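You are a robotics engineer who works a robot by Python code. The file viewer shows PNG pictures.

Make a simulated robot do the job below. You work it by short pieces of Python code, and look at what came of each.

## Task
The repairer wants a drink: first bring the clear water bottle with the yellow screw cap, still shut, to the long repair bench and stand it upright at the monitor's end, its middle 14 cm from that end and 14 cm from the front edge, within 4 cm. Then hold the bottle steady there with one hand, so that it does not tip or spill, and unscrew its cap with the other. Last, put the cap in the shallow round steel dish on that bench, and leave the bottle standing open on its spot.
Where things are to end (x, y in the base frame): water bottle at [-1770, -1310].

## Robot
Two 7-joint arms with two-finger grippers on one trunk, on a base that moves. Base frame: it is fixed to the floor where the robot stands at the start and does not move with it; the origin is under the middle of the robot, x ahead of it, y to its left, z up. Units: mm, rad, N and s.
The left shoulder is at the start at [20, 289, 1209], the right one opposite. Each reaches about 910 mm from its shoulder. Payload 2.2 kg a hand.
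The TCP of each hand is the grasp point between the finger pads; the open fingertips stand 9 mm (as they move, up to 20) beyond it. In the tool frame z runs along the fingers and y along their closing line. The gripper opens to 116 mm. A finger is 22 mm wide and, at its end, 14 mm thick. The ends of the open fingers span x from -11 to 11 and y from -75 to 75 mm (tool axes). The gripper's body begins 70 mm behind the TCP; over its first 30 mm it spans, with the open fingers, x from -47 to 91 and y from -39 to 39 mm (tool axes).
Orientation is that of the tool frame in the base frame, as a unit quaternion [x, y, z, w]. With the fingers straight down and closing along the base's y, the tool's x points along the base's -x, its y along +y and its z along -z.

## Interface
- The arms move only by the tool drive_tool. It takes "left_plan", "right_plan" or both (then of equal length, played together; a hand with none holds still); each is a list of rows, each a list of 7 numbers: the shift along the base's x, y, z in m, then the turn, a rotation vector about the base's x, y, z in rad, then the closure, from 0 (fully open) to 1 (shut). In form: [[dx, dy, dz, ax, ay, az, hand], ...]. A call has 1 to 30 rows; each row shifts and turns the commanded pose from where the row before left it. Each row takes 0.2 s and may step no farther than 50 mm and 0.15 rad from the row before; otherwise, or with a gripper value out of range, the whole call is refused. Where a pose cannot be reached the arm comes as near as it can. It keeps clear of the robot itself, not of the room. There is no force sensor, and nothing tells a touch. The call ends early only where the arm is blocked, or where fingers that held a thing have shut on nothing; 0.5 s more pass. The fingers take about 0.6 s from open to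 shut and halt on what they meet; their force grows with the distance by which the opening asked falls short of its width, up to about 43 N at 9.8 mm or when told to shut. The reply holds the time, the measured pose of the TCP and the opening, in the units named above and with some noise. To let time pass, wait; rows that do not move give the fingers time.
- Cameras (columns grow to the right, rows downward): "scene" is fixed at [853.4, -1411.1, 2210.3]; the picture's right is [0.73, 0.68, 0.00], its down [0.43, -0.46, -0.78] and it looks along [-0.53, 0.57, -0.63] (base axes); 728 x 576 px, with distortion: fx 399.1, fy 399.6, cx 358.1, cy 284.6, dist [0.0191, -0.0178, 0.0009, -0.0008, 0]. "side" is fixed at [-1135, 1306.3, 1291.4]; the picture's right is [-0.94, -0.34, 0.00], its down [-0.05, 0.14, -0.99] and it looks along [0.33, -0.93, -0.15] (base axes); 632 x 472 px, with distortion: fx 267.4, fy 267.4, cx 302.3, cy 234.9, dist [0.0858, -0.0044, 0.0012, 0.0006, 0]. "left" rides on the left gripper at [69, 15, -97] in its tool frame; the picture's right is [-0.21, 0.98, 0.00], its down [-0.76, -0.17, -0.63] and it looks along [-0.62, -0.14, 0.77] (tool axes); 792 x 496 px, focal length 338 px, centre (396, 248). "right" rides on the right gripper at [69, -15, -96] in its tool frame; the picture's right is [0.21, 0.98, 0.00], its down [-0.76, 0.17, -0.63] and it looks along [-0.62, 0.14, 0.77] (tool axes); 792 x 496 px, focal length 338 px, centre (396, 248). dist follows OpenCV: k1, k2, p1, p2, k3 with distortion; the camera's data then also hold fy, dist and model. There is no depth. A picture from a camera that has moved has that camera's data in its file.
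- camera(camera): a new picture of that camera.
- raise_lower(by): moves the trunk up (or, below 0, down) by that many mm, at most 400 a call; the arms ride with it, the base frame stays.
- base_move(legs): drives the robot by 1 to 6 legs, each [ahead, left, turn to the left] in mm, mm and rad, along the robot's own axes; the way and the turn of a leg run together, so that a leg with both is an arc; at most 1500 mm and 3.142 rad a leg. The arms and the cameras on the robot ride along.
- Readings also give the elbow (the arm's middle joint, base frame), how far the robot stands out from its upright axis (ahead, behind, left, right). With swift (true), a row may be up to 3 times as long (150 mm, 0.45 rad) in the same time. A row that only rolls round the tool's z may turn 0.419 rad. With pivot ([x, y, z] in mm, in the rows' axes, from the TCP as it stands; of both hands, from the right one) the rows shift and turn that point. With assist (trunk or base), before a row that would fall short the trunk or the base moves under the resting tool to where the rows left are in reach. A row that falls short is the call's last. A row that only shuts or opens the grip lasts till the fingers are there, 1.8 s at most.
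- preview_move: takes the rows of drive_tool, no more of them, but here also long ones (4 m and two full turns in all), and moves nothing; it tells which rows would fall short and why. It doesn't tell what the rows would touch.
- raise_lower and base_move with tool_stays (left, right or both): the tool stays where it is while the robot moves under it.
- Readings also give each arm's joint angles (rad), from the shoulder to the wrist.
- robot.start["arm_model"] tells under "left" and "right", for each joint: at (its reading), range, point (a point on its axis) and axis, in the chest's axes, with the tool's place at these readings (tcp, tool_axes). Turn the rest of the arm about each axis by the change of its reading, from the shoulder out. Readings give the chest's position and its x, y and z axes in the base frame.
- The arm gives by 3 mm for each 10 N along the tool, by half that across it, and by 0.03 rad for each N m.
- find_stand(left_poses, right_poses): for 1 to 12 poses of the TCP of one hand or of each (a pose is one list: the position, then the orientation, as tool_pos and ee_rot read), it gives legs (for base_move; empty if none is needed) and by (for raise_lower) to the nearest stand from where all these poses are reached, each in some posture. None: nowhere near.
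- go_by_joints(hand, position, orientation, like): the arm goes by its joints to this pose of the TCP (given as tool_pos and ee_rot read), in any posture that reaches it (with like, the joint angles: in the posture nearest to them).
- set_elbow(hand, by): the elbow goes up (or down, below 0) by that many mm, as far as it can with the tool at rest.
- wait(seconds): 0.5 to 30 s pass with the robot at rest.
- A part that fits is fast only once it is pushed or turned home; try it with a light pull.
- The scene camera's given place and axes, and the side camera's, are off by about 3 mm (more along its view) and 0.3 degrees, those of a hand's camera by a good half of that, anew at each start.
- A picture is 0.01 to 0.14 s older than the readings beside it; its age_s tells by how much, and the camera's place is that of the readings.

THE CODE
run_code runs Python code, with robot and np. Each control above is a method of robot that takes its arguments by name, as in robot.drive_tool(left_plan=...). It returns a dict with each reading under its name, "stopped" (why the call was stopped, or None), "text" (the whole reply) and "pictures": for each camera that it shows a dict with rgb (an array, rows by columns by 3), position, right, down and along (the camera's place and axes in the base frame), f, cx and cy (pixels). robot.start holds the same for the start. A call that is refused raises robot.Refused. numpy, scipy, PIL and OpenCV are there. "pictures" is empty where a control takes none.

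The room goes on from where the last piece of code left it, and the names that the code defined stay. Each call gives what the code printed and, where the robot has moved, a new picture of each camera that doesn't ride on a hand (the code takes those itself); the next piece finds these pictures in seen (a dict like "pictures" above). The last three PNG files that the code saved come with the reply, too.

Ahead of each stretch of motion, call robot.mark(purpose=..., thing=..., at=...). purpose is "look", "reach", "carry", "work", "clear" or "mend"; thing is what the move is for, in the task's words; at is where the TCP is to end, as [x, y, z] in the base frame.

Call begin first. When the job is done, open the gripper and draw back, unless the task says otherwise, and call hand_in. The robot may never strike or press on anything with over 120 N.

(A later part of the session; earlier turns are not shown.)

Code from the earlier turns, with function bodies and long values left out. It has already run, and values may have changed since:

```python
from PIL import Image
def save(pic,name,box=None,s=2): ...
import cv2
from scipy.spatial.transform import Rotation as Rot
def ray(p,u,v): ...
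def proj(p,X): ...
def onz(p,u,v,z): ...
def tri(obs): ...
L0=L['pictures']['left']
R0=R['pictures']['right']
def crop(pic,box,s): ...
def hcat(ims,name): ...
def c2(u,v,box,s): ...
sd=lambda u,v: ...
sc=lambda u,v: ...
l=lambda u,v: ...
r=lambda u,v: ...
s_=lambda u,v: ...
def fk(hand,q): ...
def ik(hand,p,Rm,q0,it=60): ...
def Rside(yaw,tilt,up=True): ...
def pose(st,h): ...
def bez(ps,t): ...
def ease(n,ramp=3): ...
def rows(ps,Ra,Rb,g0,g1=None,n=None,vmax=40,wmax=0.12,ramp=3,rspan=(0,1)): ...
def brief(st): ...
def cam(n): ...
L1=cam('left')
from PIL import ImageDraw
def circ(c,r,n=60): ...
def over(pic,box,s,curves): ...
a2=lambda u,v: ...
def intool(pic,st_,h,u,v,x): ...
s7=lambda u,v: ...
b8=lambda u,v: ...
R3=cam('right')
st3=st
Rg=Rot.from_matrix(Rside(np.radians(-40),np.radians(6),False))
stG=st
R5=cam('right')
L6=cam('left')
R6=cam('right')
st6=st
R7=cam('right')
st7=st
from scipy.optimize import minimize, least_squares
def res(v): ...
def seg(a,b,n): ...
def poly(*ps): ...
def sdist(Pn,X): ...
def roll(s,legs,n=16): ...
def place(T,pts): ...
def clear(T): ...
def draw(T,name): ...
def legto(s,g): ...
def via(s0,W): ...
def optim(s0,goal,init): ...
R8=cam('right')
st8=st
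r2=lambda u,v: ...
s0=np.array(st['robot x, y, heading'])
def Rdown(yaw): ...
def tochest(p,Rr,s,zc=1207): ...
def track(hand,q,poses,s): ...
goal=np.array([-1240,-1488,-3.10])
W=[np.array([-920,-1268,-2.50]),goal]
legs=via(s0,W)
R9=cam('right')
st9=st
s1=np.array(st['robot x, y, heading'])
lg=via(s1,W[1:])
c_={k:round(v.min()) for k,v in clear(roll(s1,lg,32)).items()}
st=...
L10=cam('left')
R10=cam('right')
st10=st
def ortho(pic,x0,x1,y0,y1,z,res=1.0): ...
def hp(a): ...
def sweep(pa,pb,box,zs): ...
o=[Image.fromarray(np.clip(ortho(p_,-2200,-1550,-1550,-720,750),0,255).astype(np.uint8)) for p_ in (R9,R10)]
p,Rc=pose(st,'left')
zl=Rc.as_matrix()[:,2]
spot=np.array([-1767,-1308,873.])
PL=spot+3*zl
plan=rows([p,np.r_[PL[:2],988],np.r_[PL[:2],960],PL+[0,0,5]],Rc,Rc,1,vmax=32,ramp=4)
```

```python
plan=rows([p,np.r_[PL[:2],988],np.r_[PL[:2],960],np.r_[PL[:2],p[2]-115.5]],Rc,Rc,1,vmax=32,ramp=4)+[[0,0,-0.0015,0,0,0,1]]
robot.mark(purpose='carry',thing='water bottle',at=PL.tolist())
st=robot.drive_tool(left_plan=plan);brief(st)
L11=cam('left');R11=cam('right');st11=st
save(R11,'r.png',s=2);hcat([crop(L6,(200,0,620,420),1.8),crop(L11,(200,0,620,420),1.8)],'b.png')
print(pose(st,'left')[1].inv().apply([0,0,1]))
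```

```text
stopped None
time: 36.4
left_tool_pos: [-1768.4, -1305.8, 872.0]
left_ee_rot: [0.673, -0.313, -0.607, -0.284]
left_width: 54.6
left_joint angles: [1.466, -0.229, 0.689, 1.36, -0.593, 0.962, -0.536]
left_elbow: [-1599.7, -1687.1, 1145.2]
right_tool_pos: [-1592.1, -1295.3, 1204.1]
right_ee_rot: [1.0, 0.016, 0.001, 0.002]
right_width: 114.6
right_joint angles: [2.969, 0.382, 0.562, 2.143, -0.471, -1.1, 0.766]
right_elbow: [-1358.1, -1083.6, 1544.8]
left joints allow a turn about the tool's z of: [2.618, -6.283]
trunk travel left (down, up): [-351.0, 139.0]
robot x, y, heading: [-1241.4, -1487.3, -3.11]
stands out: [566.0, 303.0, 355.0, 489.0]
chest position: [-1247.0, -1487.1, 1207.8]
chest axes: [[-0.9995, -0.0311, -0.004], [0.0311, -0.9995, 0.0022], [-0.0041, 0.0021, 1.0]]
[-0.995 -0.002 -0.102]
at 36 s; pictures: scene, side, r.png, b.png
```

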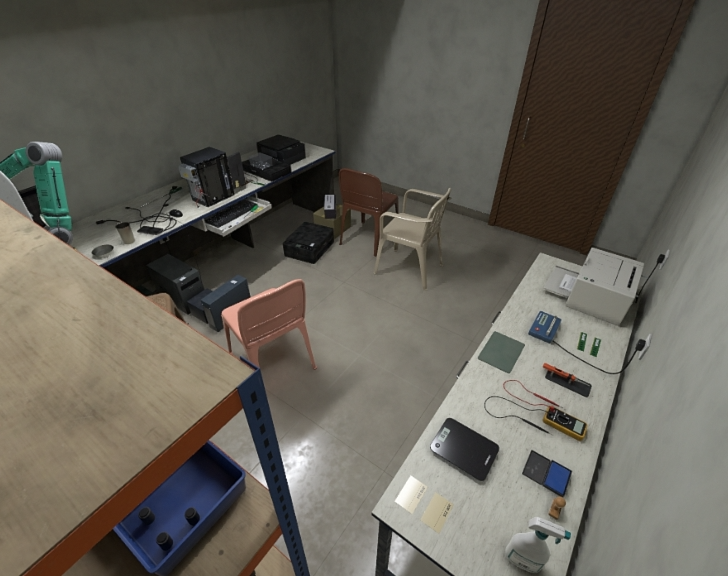

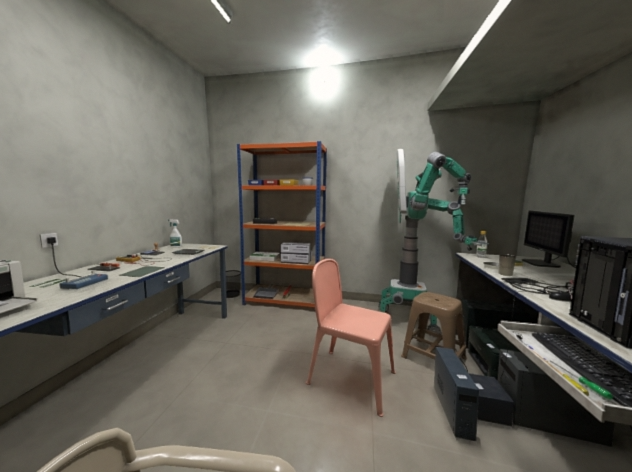

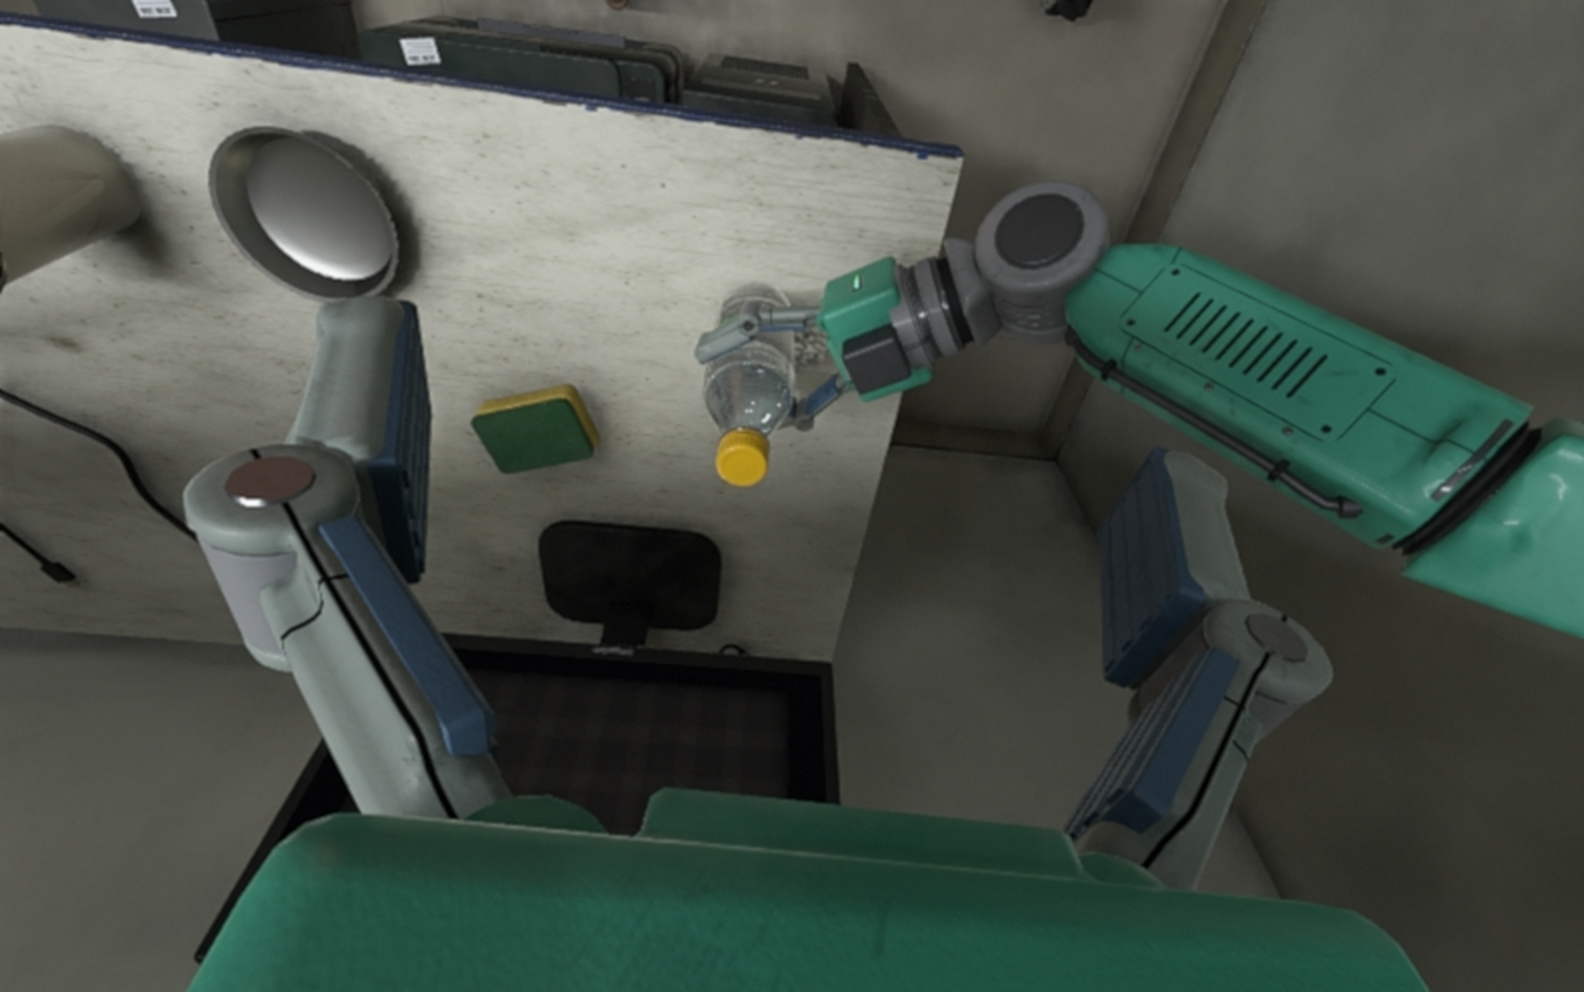

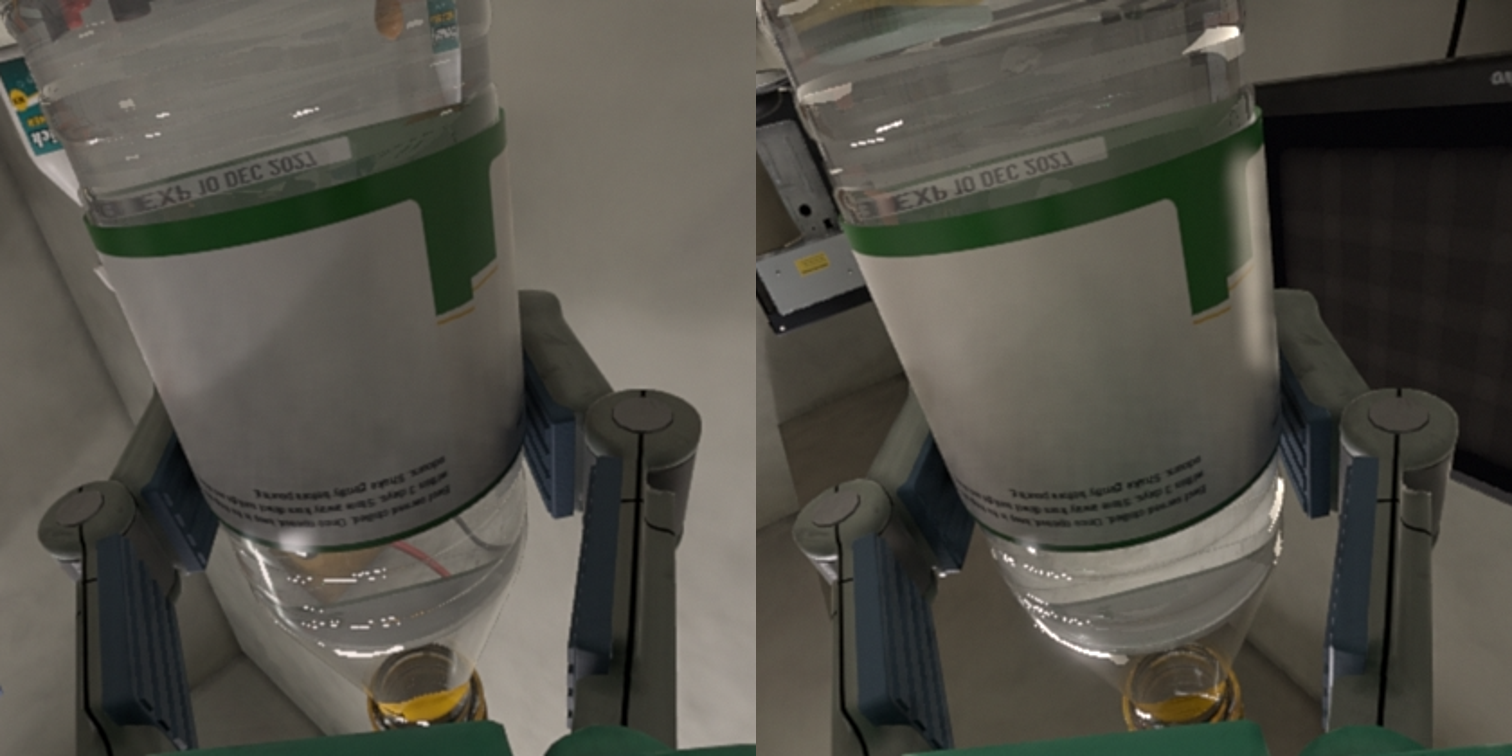

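```python
print('cap',onz(R11,*r2(742,465),975))
pr,Rr=pose(st,'right')
cap=np.array([-1767,-1308,975.]);H=cap+[0,0,60]
yaw0=-3.11-1.85
rp=rows([pr,np.r_[H[:2]+[40,3],1170],np.r_[H[:2],1110],H],Rr,Rdown(yaw0),0,0.5,vmax=32,wmax=0.14)
n=len(rp);lp=[[0,0,0,0,0,0,0.36 if i<n-4 else 1] for i in range(n)]
pv=robot.preview_move(left_plan=lp,right_plan=rp)['text'];print(n,pv)
if pv=='every row is in reach':
    robot.mark(purpose='reach',thing='yellow screw cap',at=(cap+[0,0,10]).tolist())
    st=robot.drive_tool(left_plan=lp,right_plan=rp);brief(st)
    L12=cam('left');R12=cam('right');st12=st
    save(R12,'r.png',s=2);hcat([crop(L11,(200,0,620,420),1.8),crop(L12,(200,0,620,420),1.8)],'b.png')
```

```text
cap [-1763.104 -1307.12    975.   ]
17 every row is in reach
stopped None
time: 41.1
left_tool_pos: [-1768.2, -1305.5, 872.4]
left_ee_rot: [0.673, -0.313, -0.608, -0.283]
left_width: 54.6
left_joint angles: [1.468, -0.232, 0.689, 1.361, -0.585, 0.96, -0.541]
left_elbow: [-1601.7, -1684.1, 1150.7]
right_tool_pos: [-1764.8, -1306.7, 1037.7]
right_ee_rot: [-0.613, 0.79, 0.001, 0.002]
right_width: 56.5
right_joint angles: [2.47, -0.07, 0.188, 1.723, -0.098, -0.749, 2.115]
right_elbow: [-1516.6, -1243.9, 1473.4]
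left joints allow a turn about the tool's z of: [2.618, -6.283]
right joints allow a turn about the tool's z of: [1.222, -5.934]
trunk travel left (down, up): [-351.0, 139.0]
robot x, y, heading: [-1241.4, -1487.3, -3.11]
stands out: [574.0, 302.0, 356.0, 351.0]
chest position: [-1246.3, -1488.4, 1207.7]
chest axes: [[-0.9995, -0.0311, -0.0045], [0.0311, -0.9995, 0.001], [-0.0046, 0.0009, 1.0]]
at 41 s; pictures: scene, side, r.png, b.png
```

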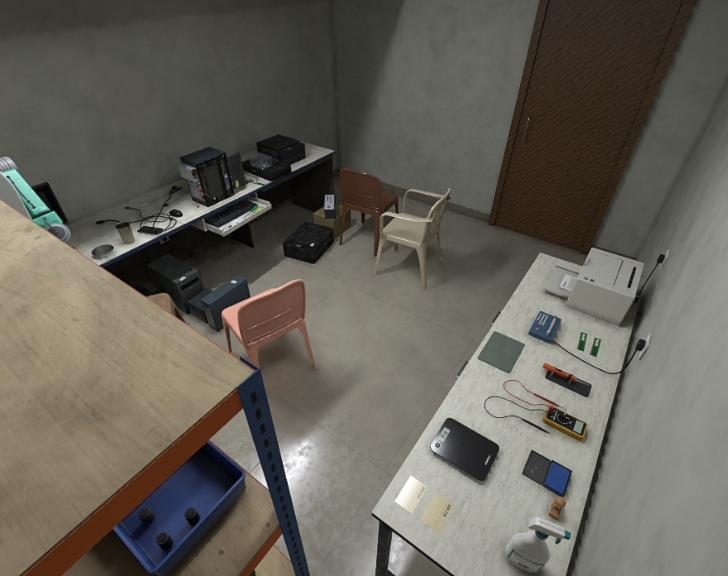

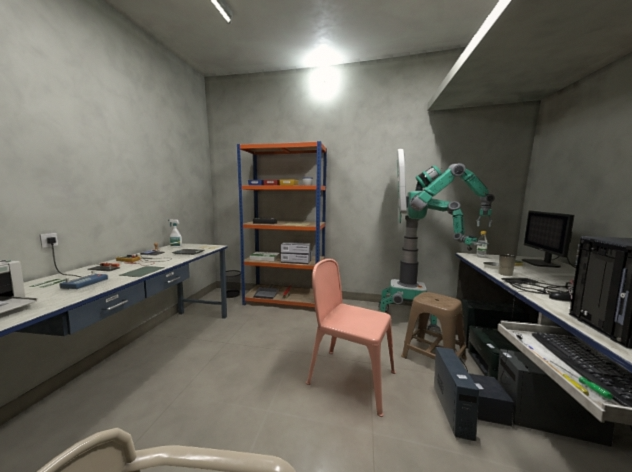

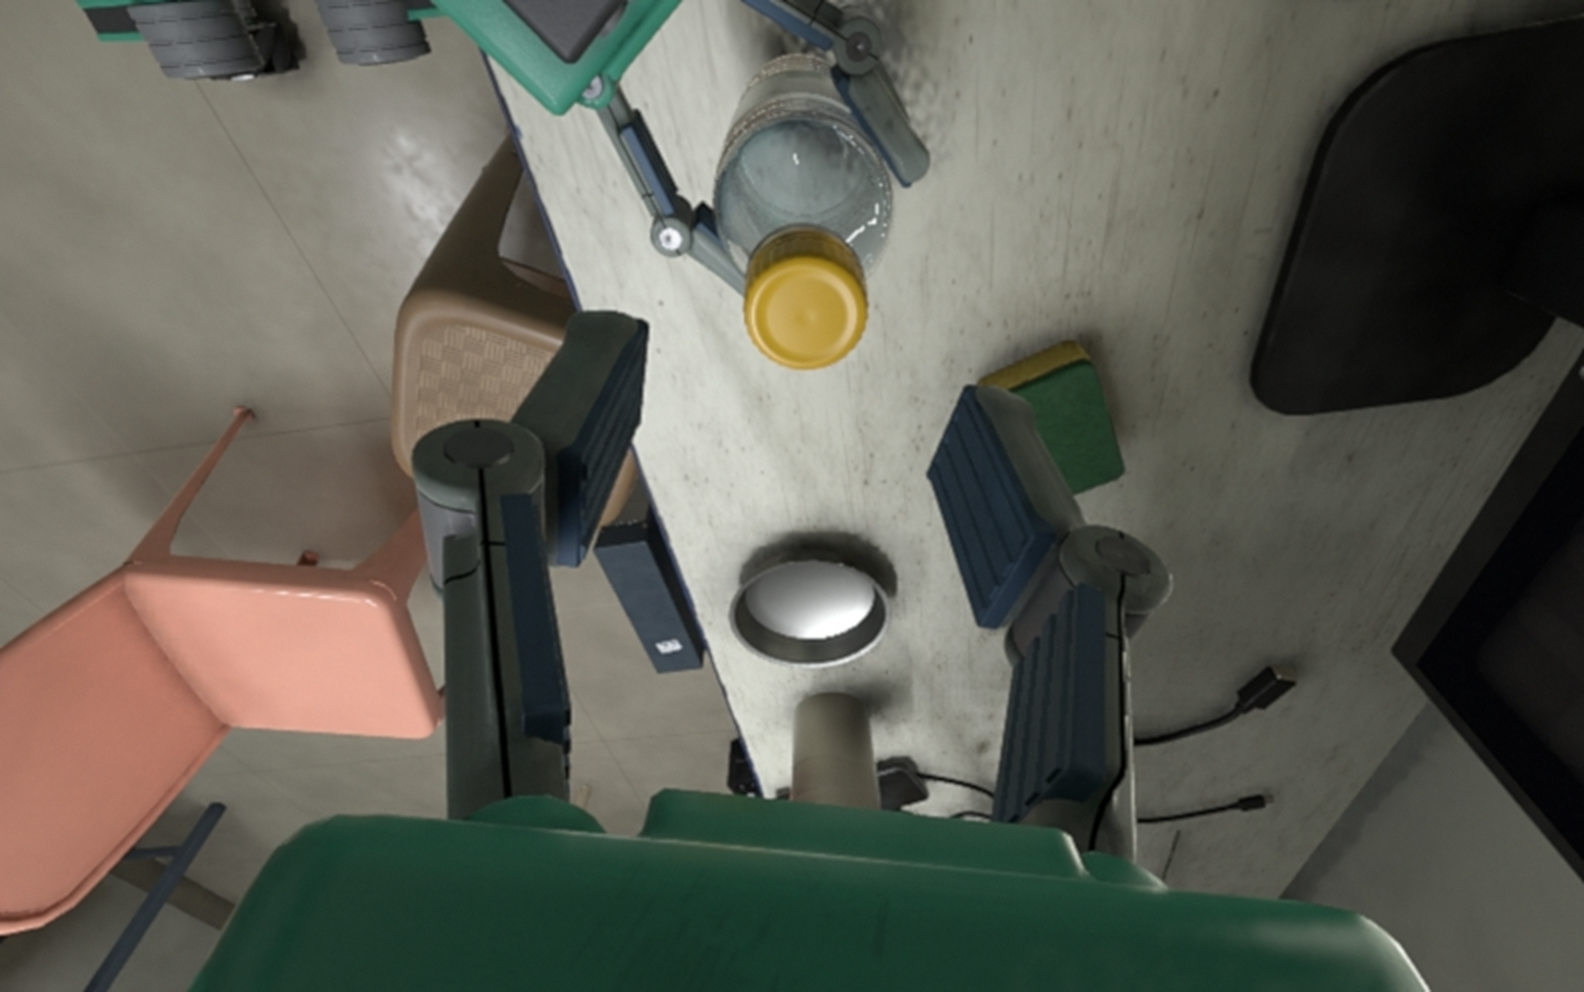

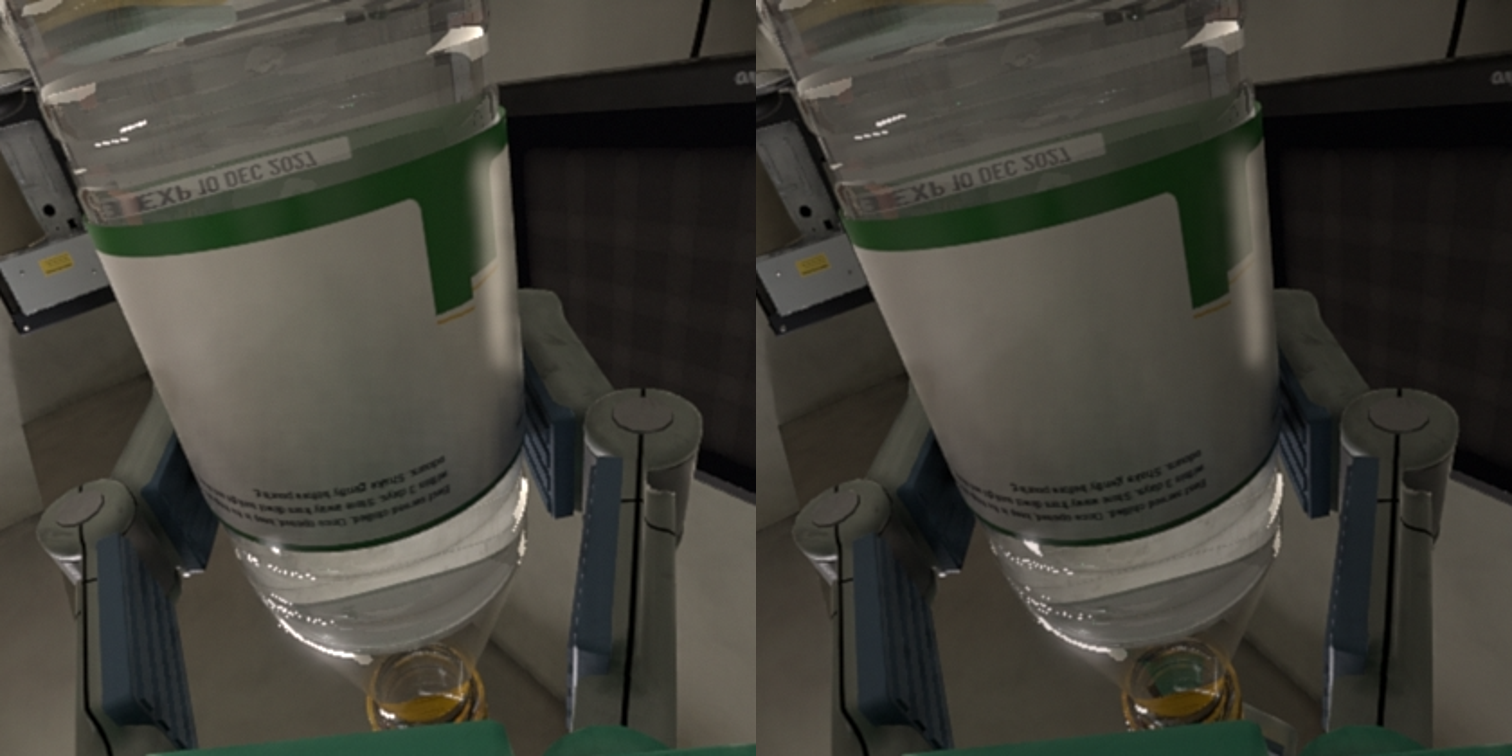

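```python
def ymask(pic,box):
    a=pic['rgb'].astype(np.float32)[box[1]:box[3],box[0]:box[2]]
    f=cv2.resize(a[...,0]-a[...,2],None,fx=6,fy=6,interpolation=cv2.INTER_CUBIC)
    m=(f>0.5*np.percentile(f[f>60],50)).astype(np.uint8)
    c=max(cv2.findContours(m,cv2.RETR_EXTERNAL,cv2.CHAIN_APPROX_NONE)[0],key=len)[:,0]
    return (c+.5)/6-.5+box[:2]
print(tri([(R11,*r2(742,465)),(R12,*r2(806,313))]))
c=ymask(R12,(360,100,450,200));c=c[c[:,1]>150][::5]
for z in (970,973,976):
    X=np.array([onz(R12,u,v,z)[:2] for u,v in c])
    f=least_squares(lambda v:np.linalg.norm(X-v[:2],axis=1)-v[2],[-1767,-1308,16]);print(z,f.x,f.fun.std())
cc=onz(R12,*r2(806,313),975);print(cc)
cv=[circ(cc,14.8),circ(cc-[0,0,1.5],16),circ(cc-[0,0,12.5],16),circ(cc-[0,0,20],17)]
hcat([over(R12,(360,100,450,200),8,cv),over(R11,(345,195,400,255),12,cv)],'a.png')
save(R12,'b.png',(190,140,610,340),3.6)
save(R12,'c.png',(350,255,460,345),10)
```

```text
(array([-1767.5, -1307. ,   969.9]), [0.8, 0.8])
970 [-1767.742 -1305.903    15.731] 0.06465005937616722
973 [-1767.734 -1307.259    15.442] 0.06346091052192125
976 [-1767.726 -1308.614    15.153] 0.062271761667671156
[-1767.915 -1308.622   975.   ]
at 41 s; pictures: a.png, b.png, c.png
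```

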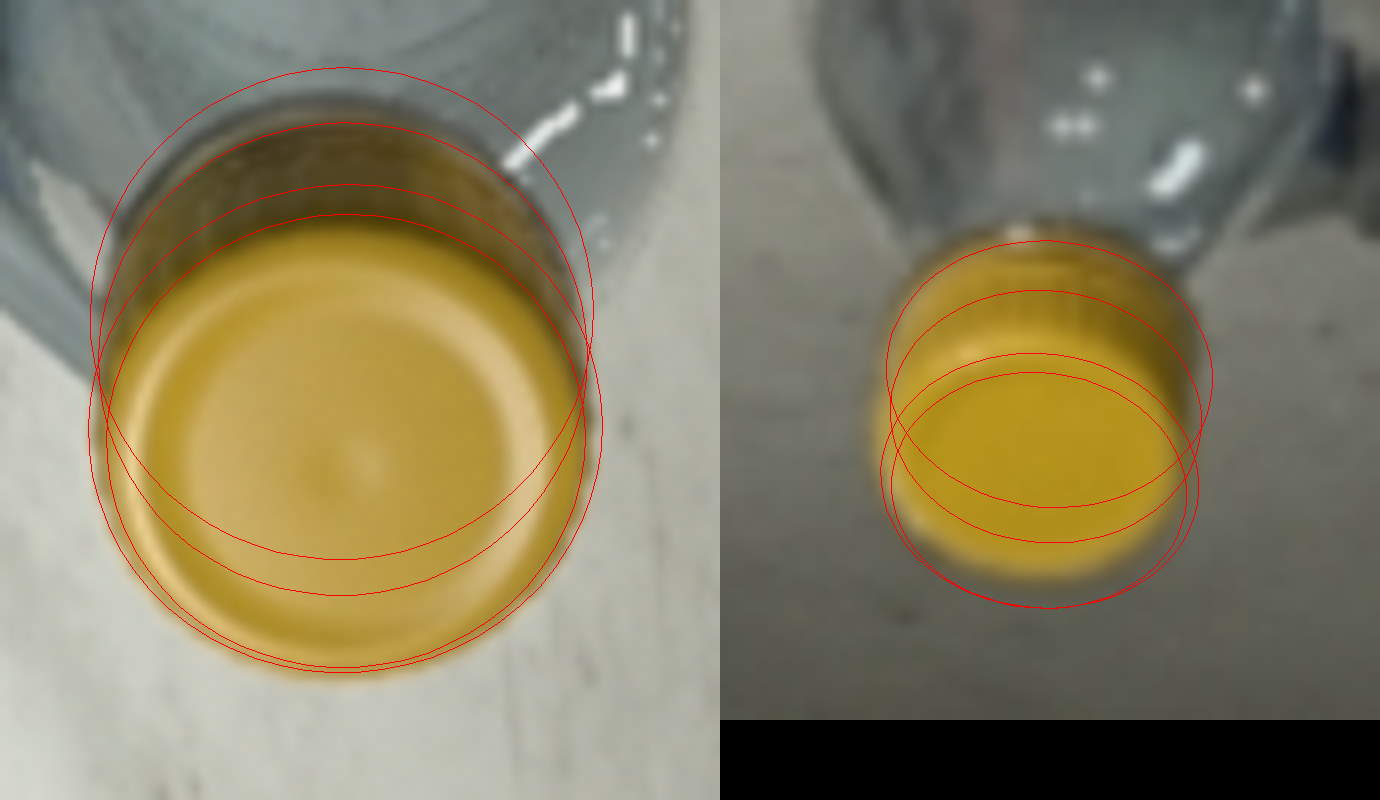

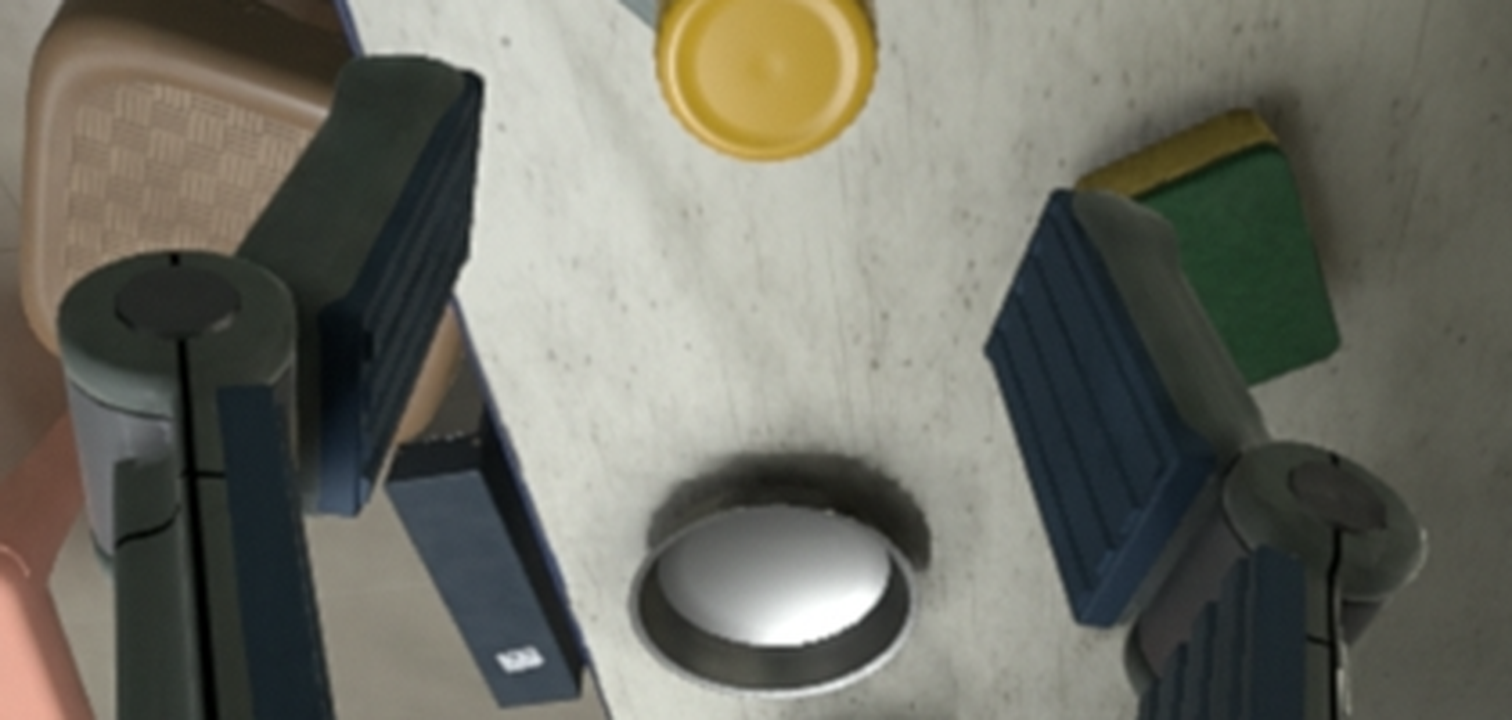

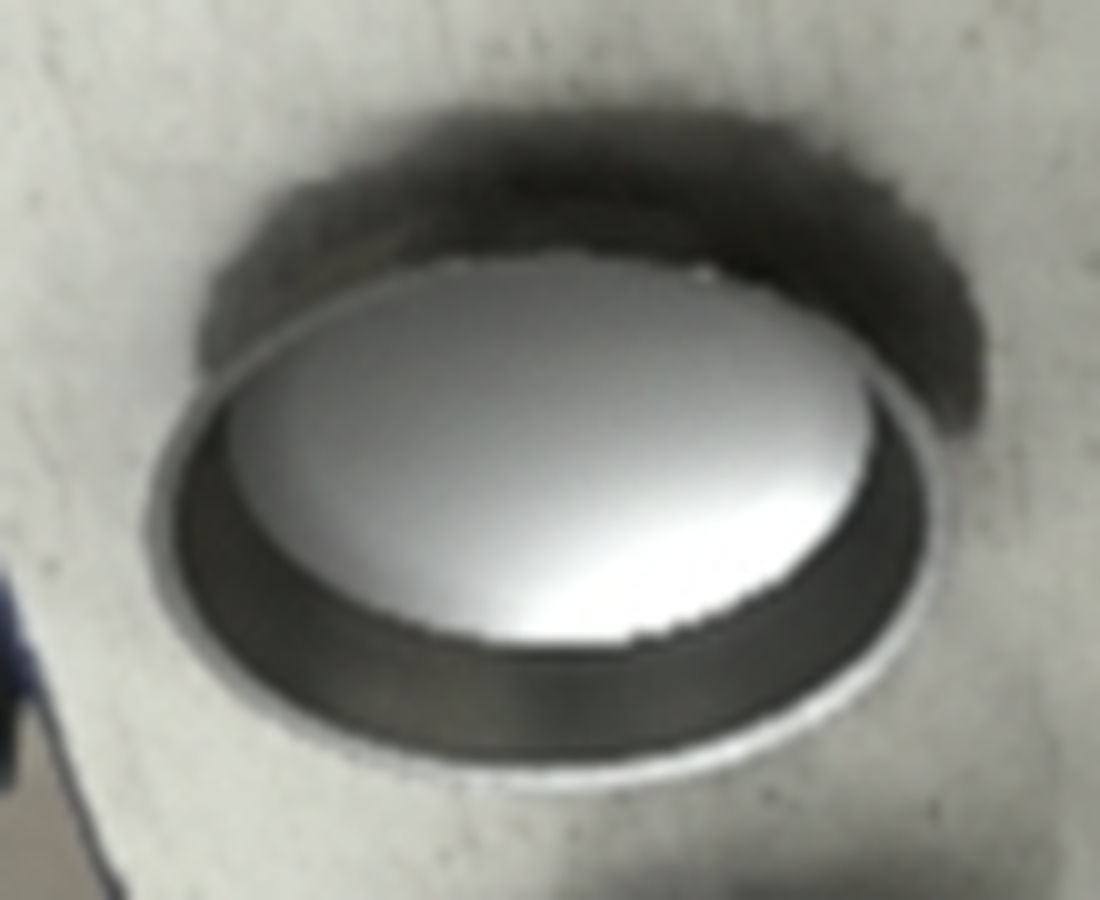

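```python
b36=lambda u,v:c2(u,v,(190,140),3.6)
pads=[((1,-1,0),(483,78)),((-1,-1,0),(468,258)),((1,-1,1),(362,318)),((-1,-1,1),(358,510)),((1,1,0),(1055,192)),((-1,1,0),(985,350)),((1,1,1),(1175,465)),((-1,1,1),(1080,620))]
def adj(pic,s_t,v,h='right'):
    p_,R_=pose(s_t,h);q=dict(pic);D=Rot.from_rotvec(R_.apply(v[3:6]))
    q['position']=pic['position']+R_.apply(v[:3])
    for k in ('right','down','along'):q[k]=D.apply(pic[k])
    return q
pr,Rr=pose(st12,'right');print('cam in tool',Rr.inv().apply(R12['position']-pr))
def res(v):
    q=adj(R12,st12,v);wx,yt,zt,yb,zb=v[6:]
    o=[(proj(q,pr+Rr.apply([a*wx,b*(yb if k else yt),zb if k else zt]))[0]-b36(*uv))/0.8 for (a,b,k),uv in pads]
    return np.r_[np.ravel(o),v[:3]/1.7,v[3:6]/0.003,(wx-11)/0.7,(yt-28.7)/0.6]
f=least_squares(res,[0,0,0,0,0,0,11,29,17,31,-23]);print(f.x,f.fun.round(1));vR=f.x[:6]
print(tri([(adj(R11,st11,vR),*c2(1032-720,457,(345,195),12)),(adj(R12,st12,vR),*c2(342,462,(360,100),8))]))
print(onz(adj(R12,st12,vR),*c2(342,462,(360,100),8),973))
rimA=[c2(u,v,(90,50),8) for u,v in [(340,102),(200,140),(112,330),(160,500),(320,690),(560,803),(820,750),(875,610),(770,340),(620,205)]]
rimB=[c2(u,v,(350,255),10) for u,v in [(143,530),(230,690),(560,788),(850,700),(945,510),(870,350),(570,250),(300,305)]]
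def res(v):
    return np.array([np.linalg.norm(onz(q,u,w_,v[2])[:2]-v[:2])-v[3] for q,rim in((adj(R10,st10,vR),rimA),(adj(R12,st12,vR),rimB)) for u,w_ in rim])
f=least_squares(res,[-1760,-970,790,62]);print('dish rim',f.x,f.fun.round(1));dish=f.x
flA=[c2(u,v,(90,50),8) for u,v in [(300,210),(265,330),(320,490),(440,630),(660,720),(800,675)]]
flB=[c2(u,v,(350,255),10) for u,v in [(228,430),(300,565),(560,648),(780,578),(872,420)]]
f=least_squares(lambda v:np.array([np.linalg.norm(onz(q,u,w_,v[0])[:2]-dish[:2])-v[1] for q,rim in((adj(R10,st10,vR),flA),(adj(R12,st12,vR),flB)) for u,w_ in rim]),[763,50]);print('floor',f.x,f.fun.round(1))
```

```text
cam in tool [ 70.818 -15.767 -95.698]
[ -3.65   -0.286  -0.      0.001  -0.003  -0.     10.329  29.874  16.757  32.063 -23.704] [ 0.5  1.3  0.2 -1.5  0.1 -0.2 -0.5  1.2 -0.8  1.5  0.4 -0.6  0.8 -2.2 -0.8  1.  -2.1 -0.2 -0.   0.3 -0.8 -0.2 -1.   2. ]
(array([-1766.1, -1306.2,   978.7]), [0.3, 0.3])
[-1766.323 -1303.262   973.   ]
dish rim [-1765.755  -972.914   792.047    62.715] [-1.  -0.8  0.6  2.3  2.9  0.6 -0.1 -0.1 -0.5 -1.7  0.8  0.2 -1.6 -1.8 -3.1 -0.1  1.2  2.1]
floor [771.338  51.12 ] [-0.5 -0.2  0.1  1.9  1.4 -0.4  0.6 -0.4 -0.4 -1.4 -0.8]
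at 41 s; pictures: none, as the robot has not moved
```

```python
prs=[(R0,robot.start),(R3,st3),(R5,stG),(R6,st6),(R7,st7),(R8,st8),(R9,st9),(R10,st10),(R11,st11),(R12,st12)]
cp=[];cr=[]
for pic,s_t in prs:
    p_,R_=pose(s_t,'right');cp.append(R_.inv().apply(pic['position']-p_));cr.append((R_.inv()*Rot.from_matrix(np.stack([pic['right'],pic['down'],pic['along']],1))).as_quat())
print(np.round(cp,1));CP=np.array([69.3,-15.1,-96.1]);CR=Rot.from_quat(cr).mean()
def toolof(pic):
    R_=Rot.from_matrix(np.stack([pic['right'],pic['down'],pic['along']],1))*CR.inv()
    return {'right_tool_pos':pic['position']-R_.apply(CP),'right_ee_rot':R_.as_quat()}
t12=toolof(R12);pr,Rr=pose(t12,'right');print(pr,Rr.as_matrix()[:,2])
def res(v):
    q=adj(R12,t12,v);wx,yt,zt,yb,zb=v[6:]
    o=[(proj(q,pr+Rr.apply([a*wx,b*(yb if k else yt),zb if k else zt]))[0]-b36(*uv))/0.8 for (a,b,k),uv in pads]
    return np.r_[np.ravel(o),v[:3]/1.7,v[3:6]/0.003,(wx-10.5)/0.7,(yt-29.3)/0.8]
f=least_squares(res,[0,0,0,0,0,0,11,29,17,31,-23]);print(f.x,f.fun.round(1));vR=f.x[:6]
A_=lambda pic:adj(pic,toolof(pic),vR)
print(tri([(A_(R11),*c2(1032-720,457,(345,195),12)),(A_(R12),*c2(342,462,(360,100),8))]))
print(onz(A_(R12),*c2(342,462,(360,100),8),975))
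print(tri([(L0,266.0,318.6),(A_(R0),435.2,309.1),(L1,646/1.5,420/1.5)]))
sweep(A_(R10),A_(R12),(-1800,-1700,-1180,-1080),range(754,770,3))
```

```text
[[ 70.1 -15.  -96.1]
 [ 70.  -15.1 -96.2]
 [ 70.  -15.2 -96.3]
 [ 70.  -13.8 -94.7]
 [ 70.  -13.9 -94.8]
 [ 69.5 -15.7 -95.9]
 [ 69.1 -16.2 -97.4]
 [ 68.9 -15.1 -96. ]
 [ 69.4 -15.8 -96.2]
 [ 70.8 -15.8 -95.7]]
[-1764.608 -1308.477  1037.183] [ 0.002  0.002 -1.   ]
[ -1.696  -0.982  -0.      0.001  -0.002  -0.001  10.375  30.084  16.938  32.242 -23.74 ] [ 0.3  1.3  0.1 -1.5  0.  -0.1 -0.4  1.2 -0.7  1.4  0.6 -0.8  0.7 -2.3 -0.8  0.8 -1.  -0.6 -0.   0.5 -0.6 -0.4 -0.2  1. ]
(array([-1766.2, -1306.1,   974.8]), [0.2, 0.2])
[-1766.112 -1306.419   975.   ]
(array([638.8, -81.8, 975. ]), [0.4, 0.5, 0.5])
754 0.31 0.78 (np.int64(-5), np.int64(1))
757 0.51 0.85 (np.int64(-4), np.int64(2))
760 0.7 0.91 (np.int64(-2), np.int64(3))
763 0.76 0.94 (np.int64(-1), np.int64(4))
766 0.65 0.94 (np.int64(0), np.int64(5))
769 0.45 0.96 (np.int64(2), np.int64(6))
at 41 s; pictures: none, as the robot has not moved
```

```python
cap=np.array([-1766.1,-1306.3,975.]);G=cap+[0,0,9.5]
pr=np.array([-1764.7,-1307.8,1037.4])
Rb=Rot.from_euler('z',-0.72)*Rr
rp=rows([pr,G],Rr,Rb,0.5,0.55,vmax=20,wmax=0.14,ramp=2)
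pv=robot.preview_move(right_plan=rp)['text'];print(len(rp),pv)
robot.mark(purpose='reach',thing='yellow screw cap',at=G.tolist())
st=robot.drive_tool(right_plan=rp);brief(st)
L13=cam('left');R13=cam('right');st13=st
t13=toolof(R13);pr,Rr=pose(t13,'right');print(pr,Rr.as_matrix()[:,2])
cv=[circ(cap,14.5),circ(cap-[0,0,1.5],15.5),circ(cap-[0,0,12.5],15.5),circ(cap-[0,0,20],16.5)]
over(A_(R13),(270,130,520,300),6,cv).save('a.png');save(R13,'r.png',s=1.5)
```

```text
7 every row is in reach
stopped None
time: 43.5
left_tool_pos: [-1768.1, -1305.7, 872.4]
left_ee_rot: [0.674, -0.311, -0.607, -0.283]
left_width: 54.6
left_joint angles: [1.47, -0.23, 0.691, 1.365, -0.585, 0.962, -0.539]
left_elbow: [-1598.0, -1688.6, 1146.0]
right_tool_pos: [-1767.2, -1306.7, 983.3]
right_ee_rot: [-0.295, 0.955, -0.003, 0.002]
right_width: 50.4
right_joint angles: [2.381, -0.195, 0.065, 1.721, 0.166, -0.649, 2.62]
right_elbow: [-1538.2, -1283.4, 1444.4]
right joints allow a turn about the tool's z of: [0.524, -6.283]
trunk travel left (down, up): [-351.0, 139.0]
robot x, y, heading: [-1241.3, -1487.3, -3.11]
stands out: [596.0, 302.0, 356.0, 357.0]
chest position: [-1246.5, -1488.2, 1206.9]
chest axes: [[-0.9995, -0.0311, -0.0047], [0.0311, -0.9995, 0.0012], [-0.0048, 0.0011, 1.0]]
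[-1766.679 -1306.948   983.05 ] [ 0.005 -0.004 -1.   ]
at 43 s; pictures: scene, side, a.png, r.png
```

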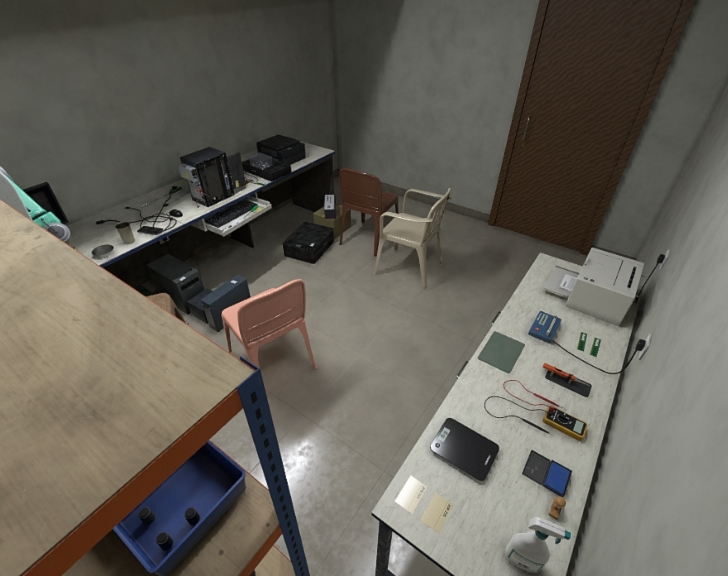

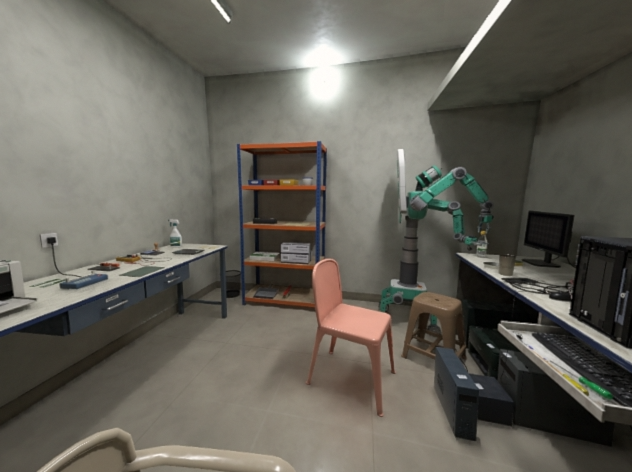

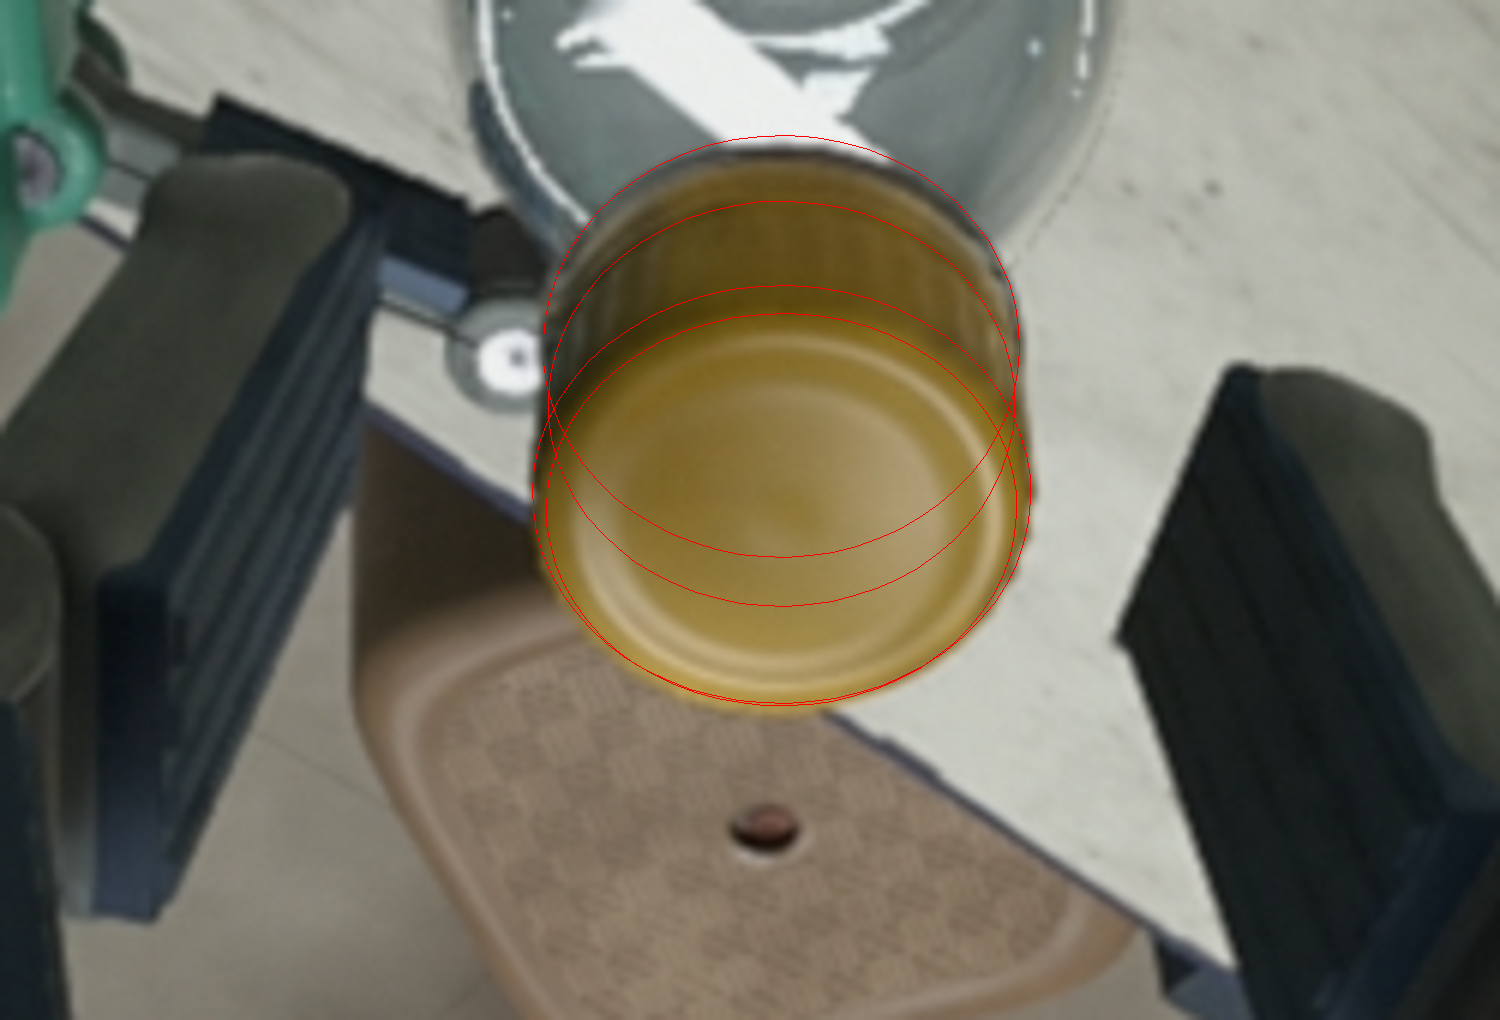

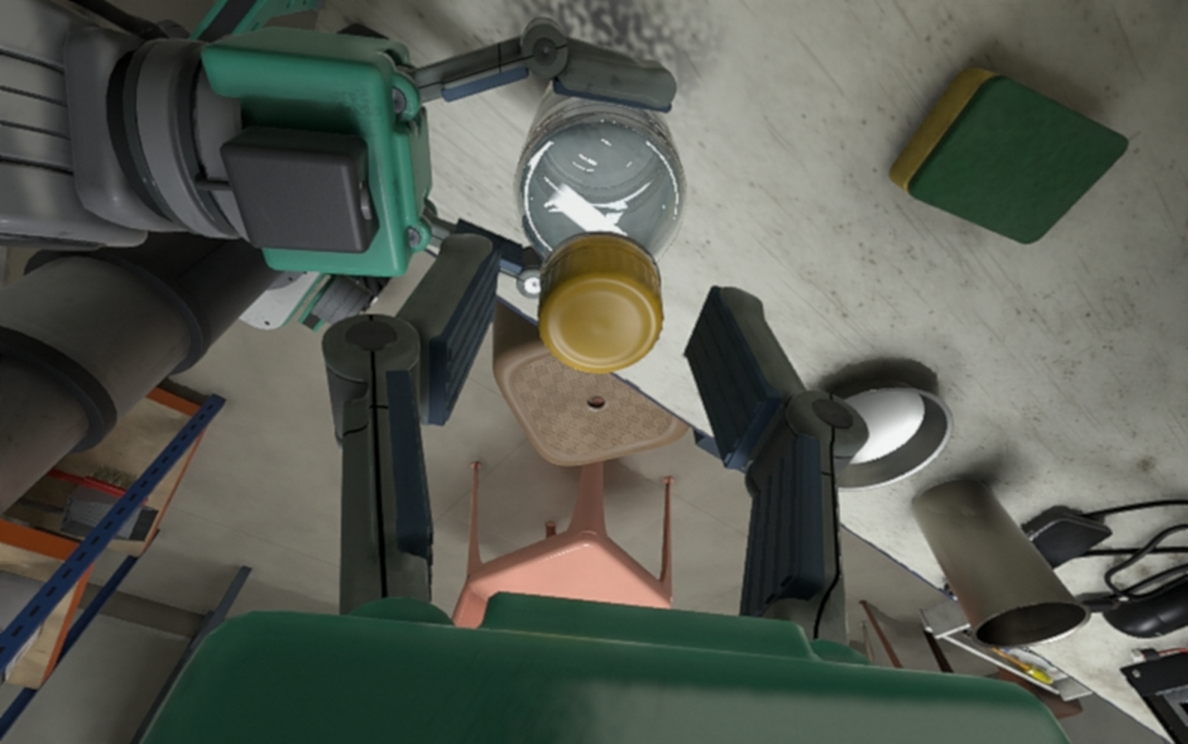

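```python
robot.mark(purpose='work',thing='yellow screw cap',at=(G+[0,0,3]).tolist())
st=robot.drive_tool(right_plan=[[0.0009,0.0008,0.0014,0,0,0,0.62],[0,0,0,0,0,0,1]]);print(st['stopped'],st['right_tool_pos'],st['right_width'])
R14=cam('right');L14=cam('left');st14=st
def rollrows(ang,g=1,wmax=0.3,ramp=2):
    ax=-pose(st,'right')[1].as_matrix()[:,2]*0+np.array([0,0,1.])
    k=1
    while np.diff(ease(k,ramp)).max()*abs(ang)>wmax:k+=1
    return [[0,0,0,*map(float,ax*ang*d),g] for d in np.diff(ease(k,ramp))]
if st['stopped'] is None and 22<st['right_width']<34:
    rp=rollrows(2.2);print(len(rp),robot.preview_move(right_plan=rp)['text'])
    st=robot.drive_tool(right_plan=rp)
brief(st)
R15=cam('right');L15=cam('left');st15=st
hcat([crop(R14,(300,60,500,300),3.7),crop(R15,(300,60,500,300),3.7)],'a.png')
hcat([crop(L14,(200,0,620,420),1.8),crop(L15,(200,0,620,420),1.8)],'b.png')
```

```text
None [-1766.5, -1307.7, 986.3] 30.1
10 every row is in reach
stopped None
time: 47.2
left_tool_pos: [-1767.4, -1304.6, 871.2]
left_ee_rot: [0.673, -0.313, -0.608, -0.28]
left_width: 54.6
left_joint angles: [1.468, -0.232, 0.689, 1.365, -0.583, 0.965, -0.546]
left_elbow: [-1598.4, -1684.7, 1149.4]
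right_tool_pos: [-1766.7, -1306.0, 986.8]
right_ee_rot: [0.986, -0.166, -0.001, -0.003]
right_width: 30.1
right_joint angles: [2.295, 0.168, 0.424, 1.724, -0.654, -0.754, 1.047]
right_elbow: [-1560.0, -1161.4, 1423.9]
right joints allow a turn about the tool's z of: [2.618, -4.363]
trunk travel left (down, up): [-351.0, 139.0]
robot x, y, heading: [-1241.3, -1487.3, -3.11]
stands out: [580.0, 302.0, 356.0, 408.0]
chest position: [-1246.4, -1487.2, 1207.1]
chest axes: [[-0.9995, -0.0311, -0.0045], [0.0311, -0.9995, 0.0017], [-0.0046, 0.0015, 1.0]]
at 47 s; pictures: scene, side, a.png, b.png
```

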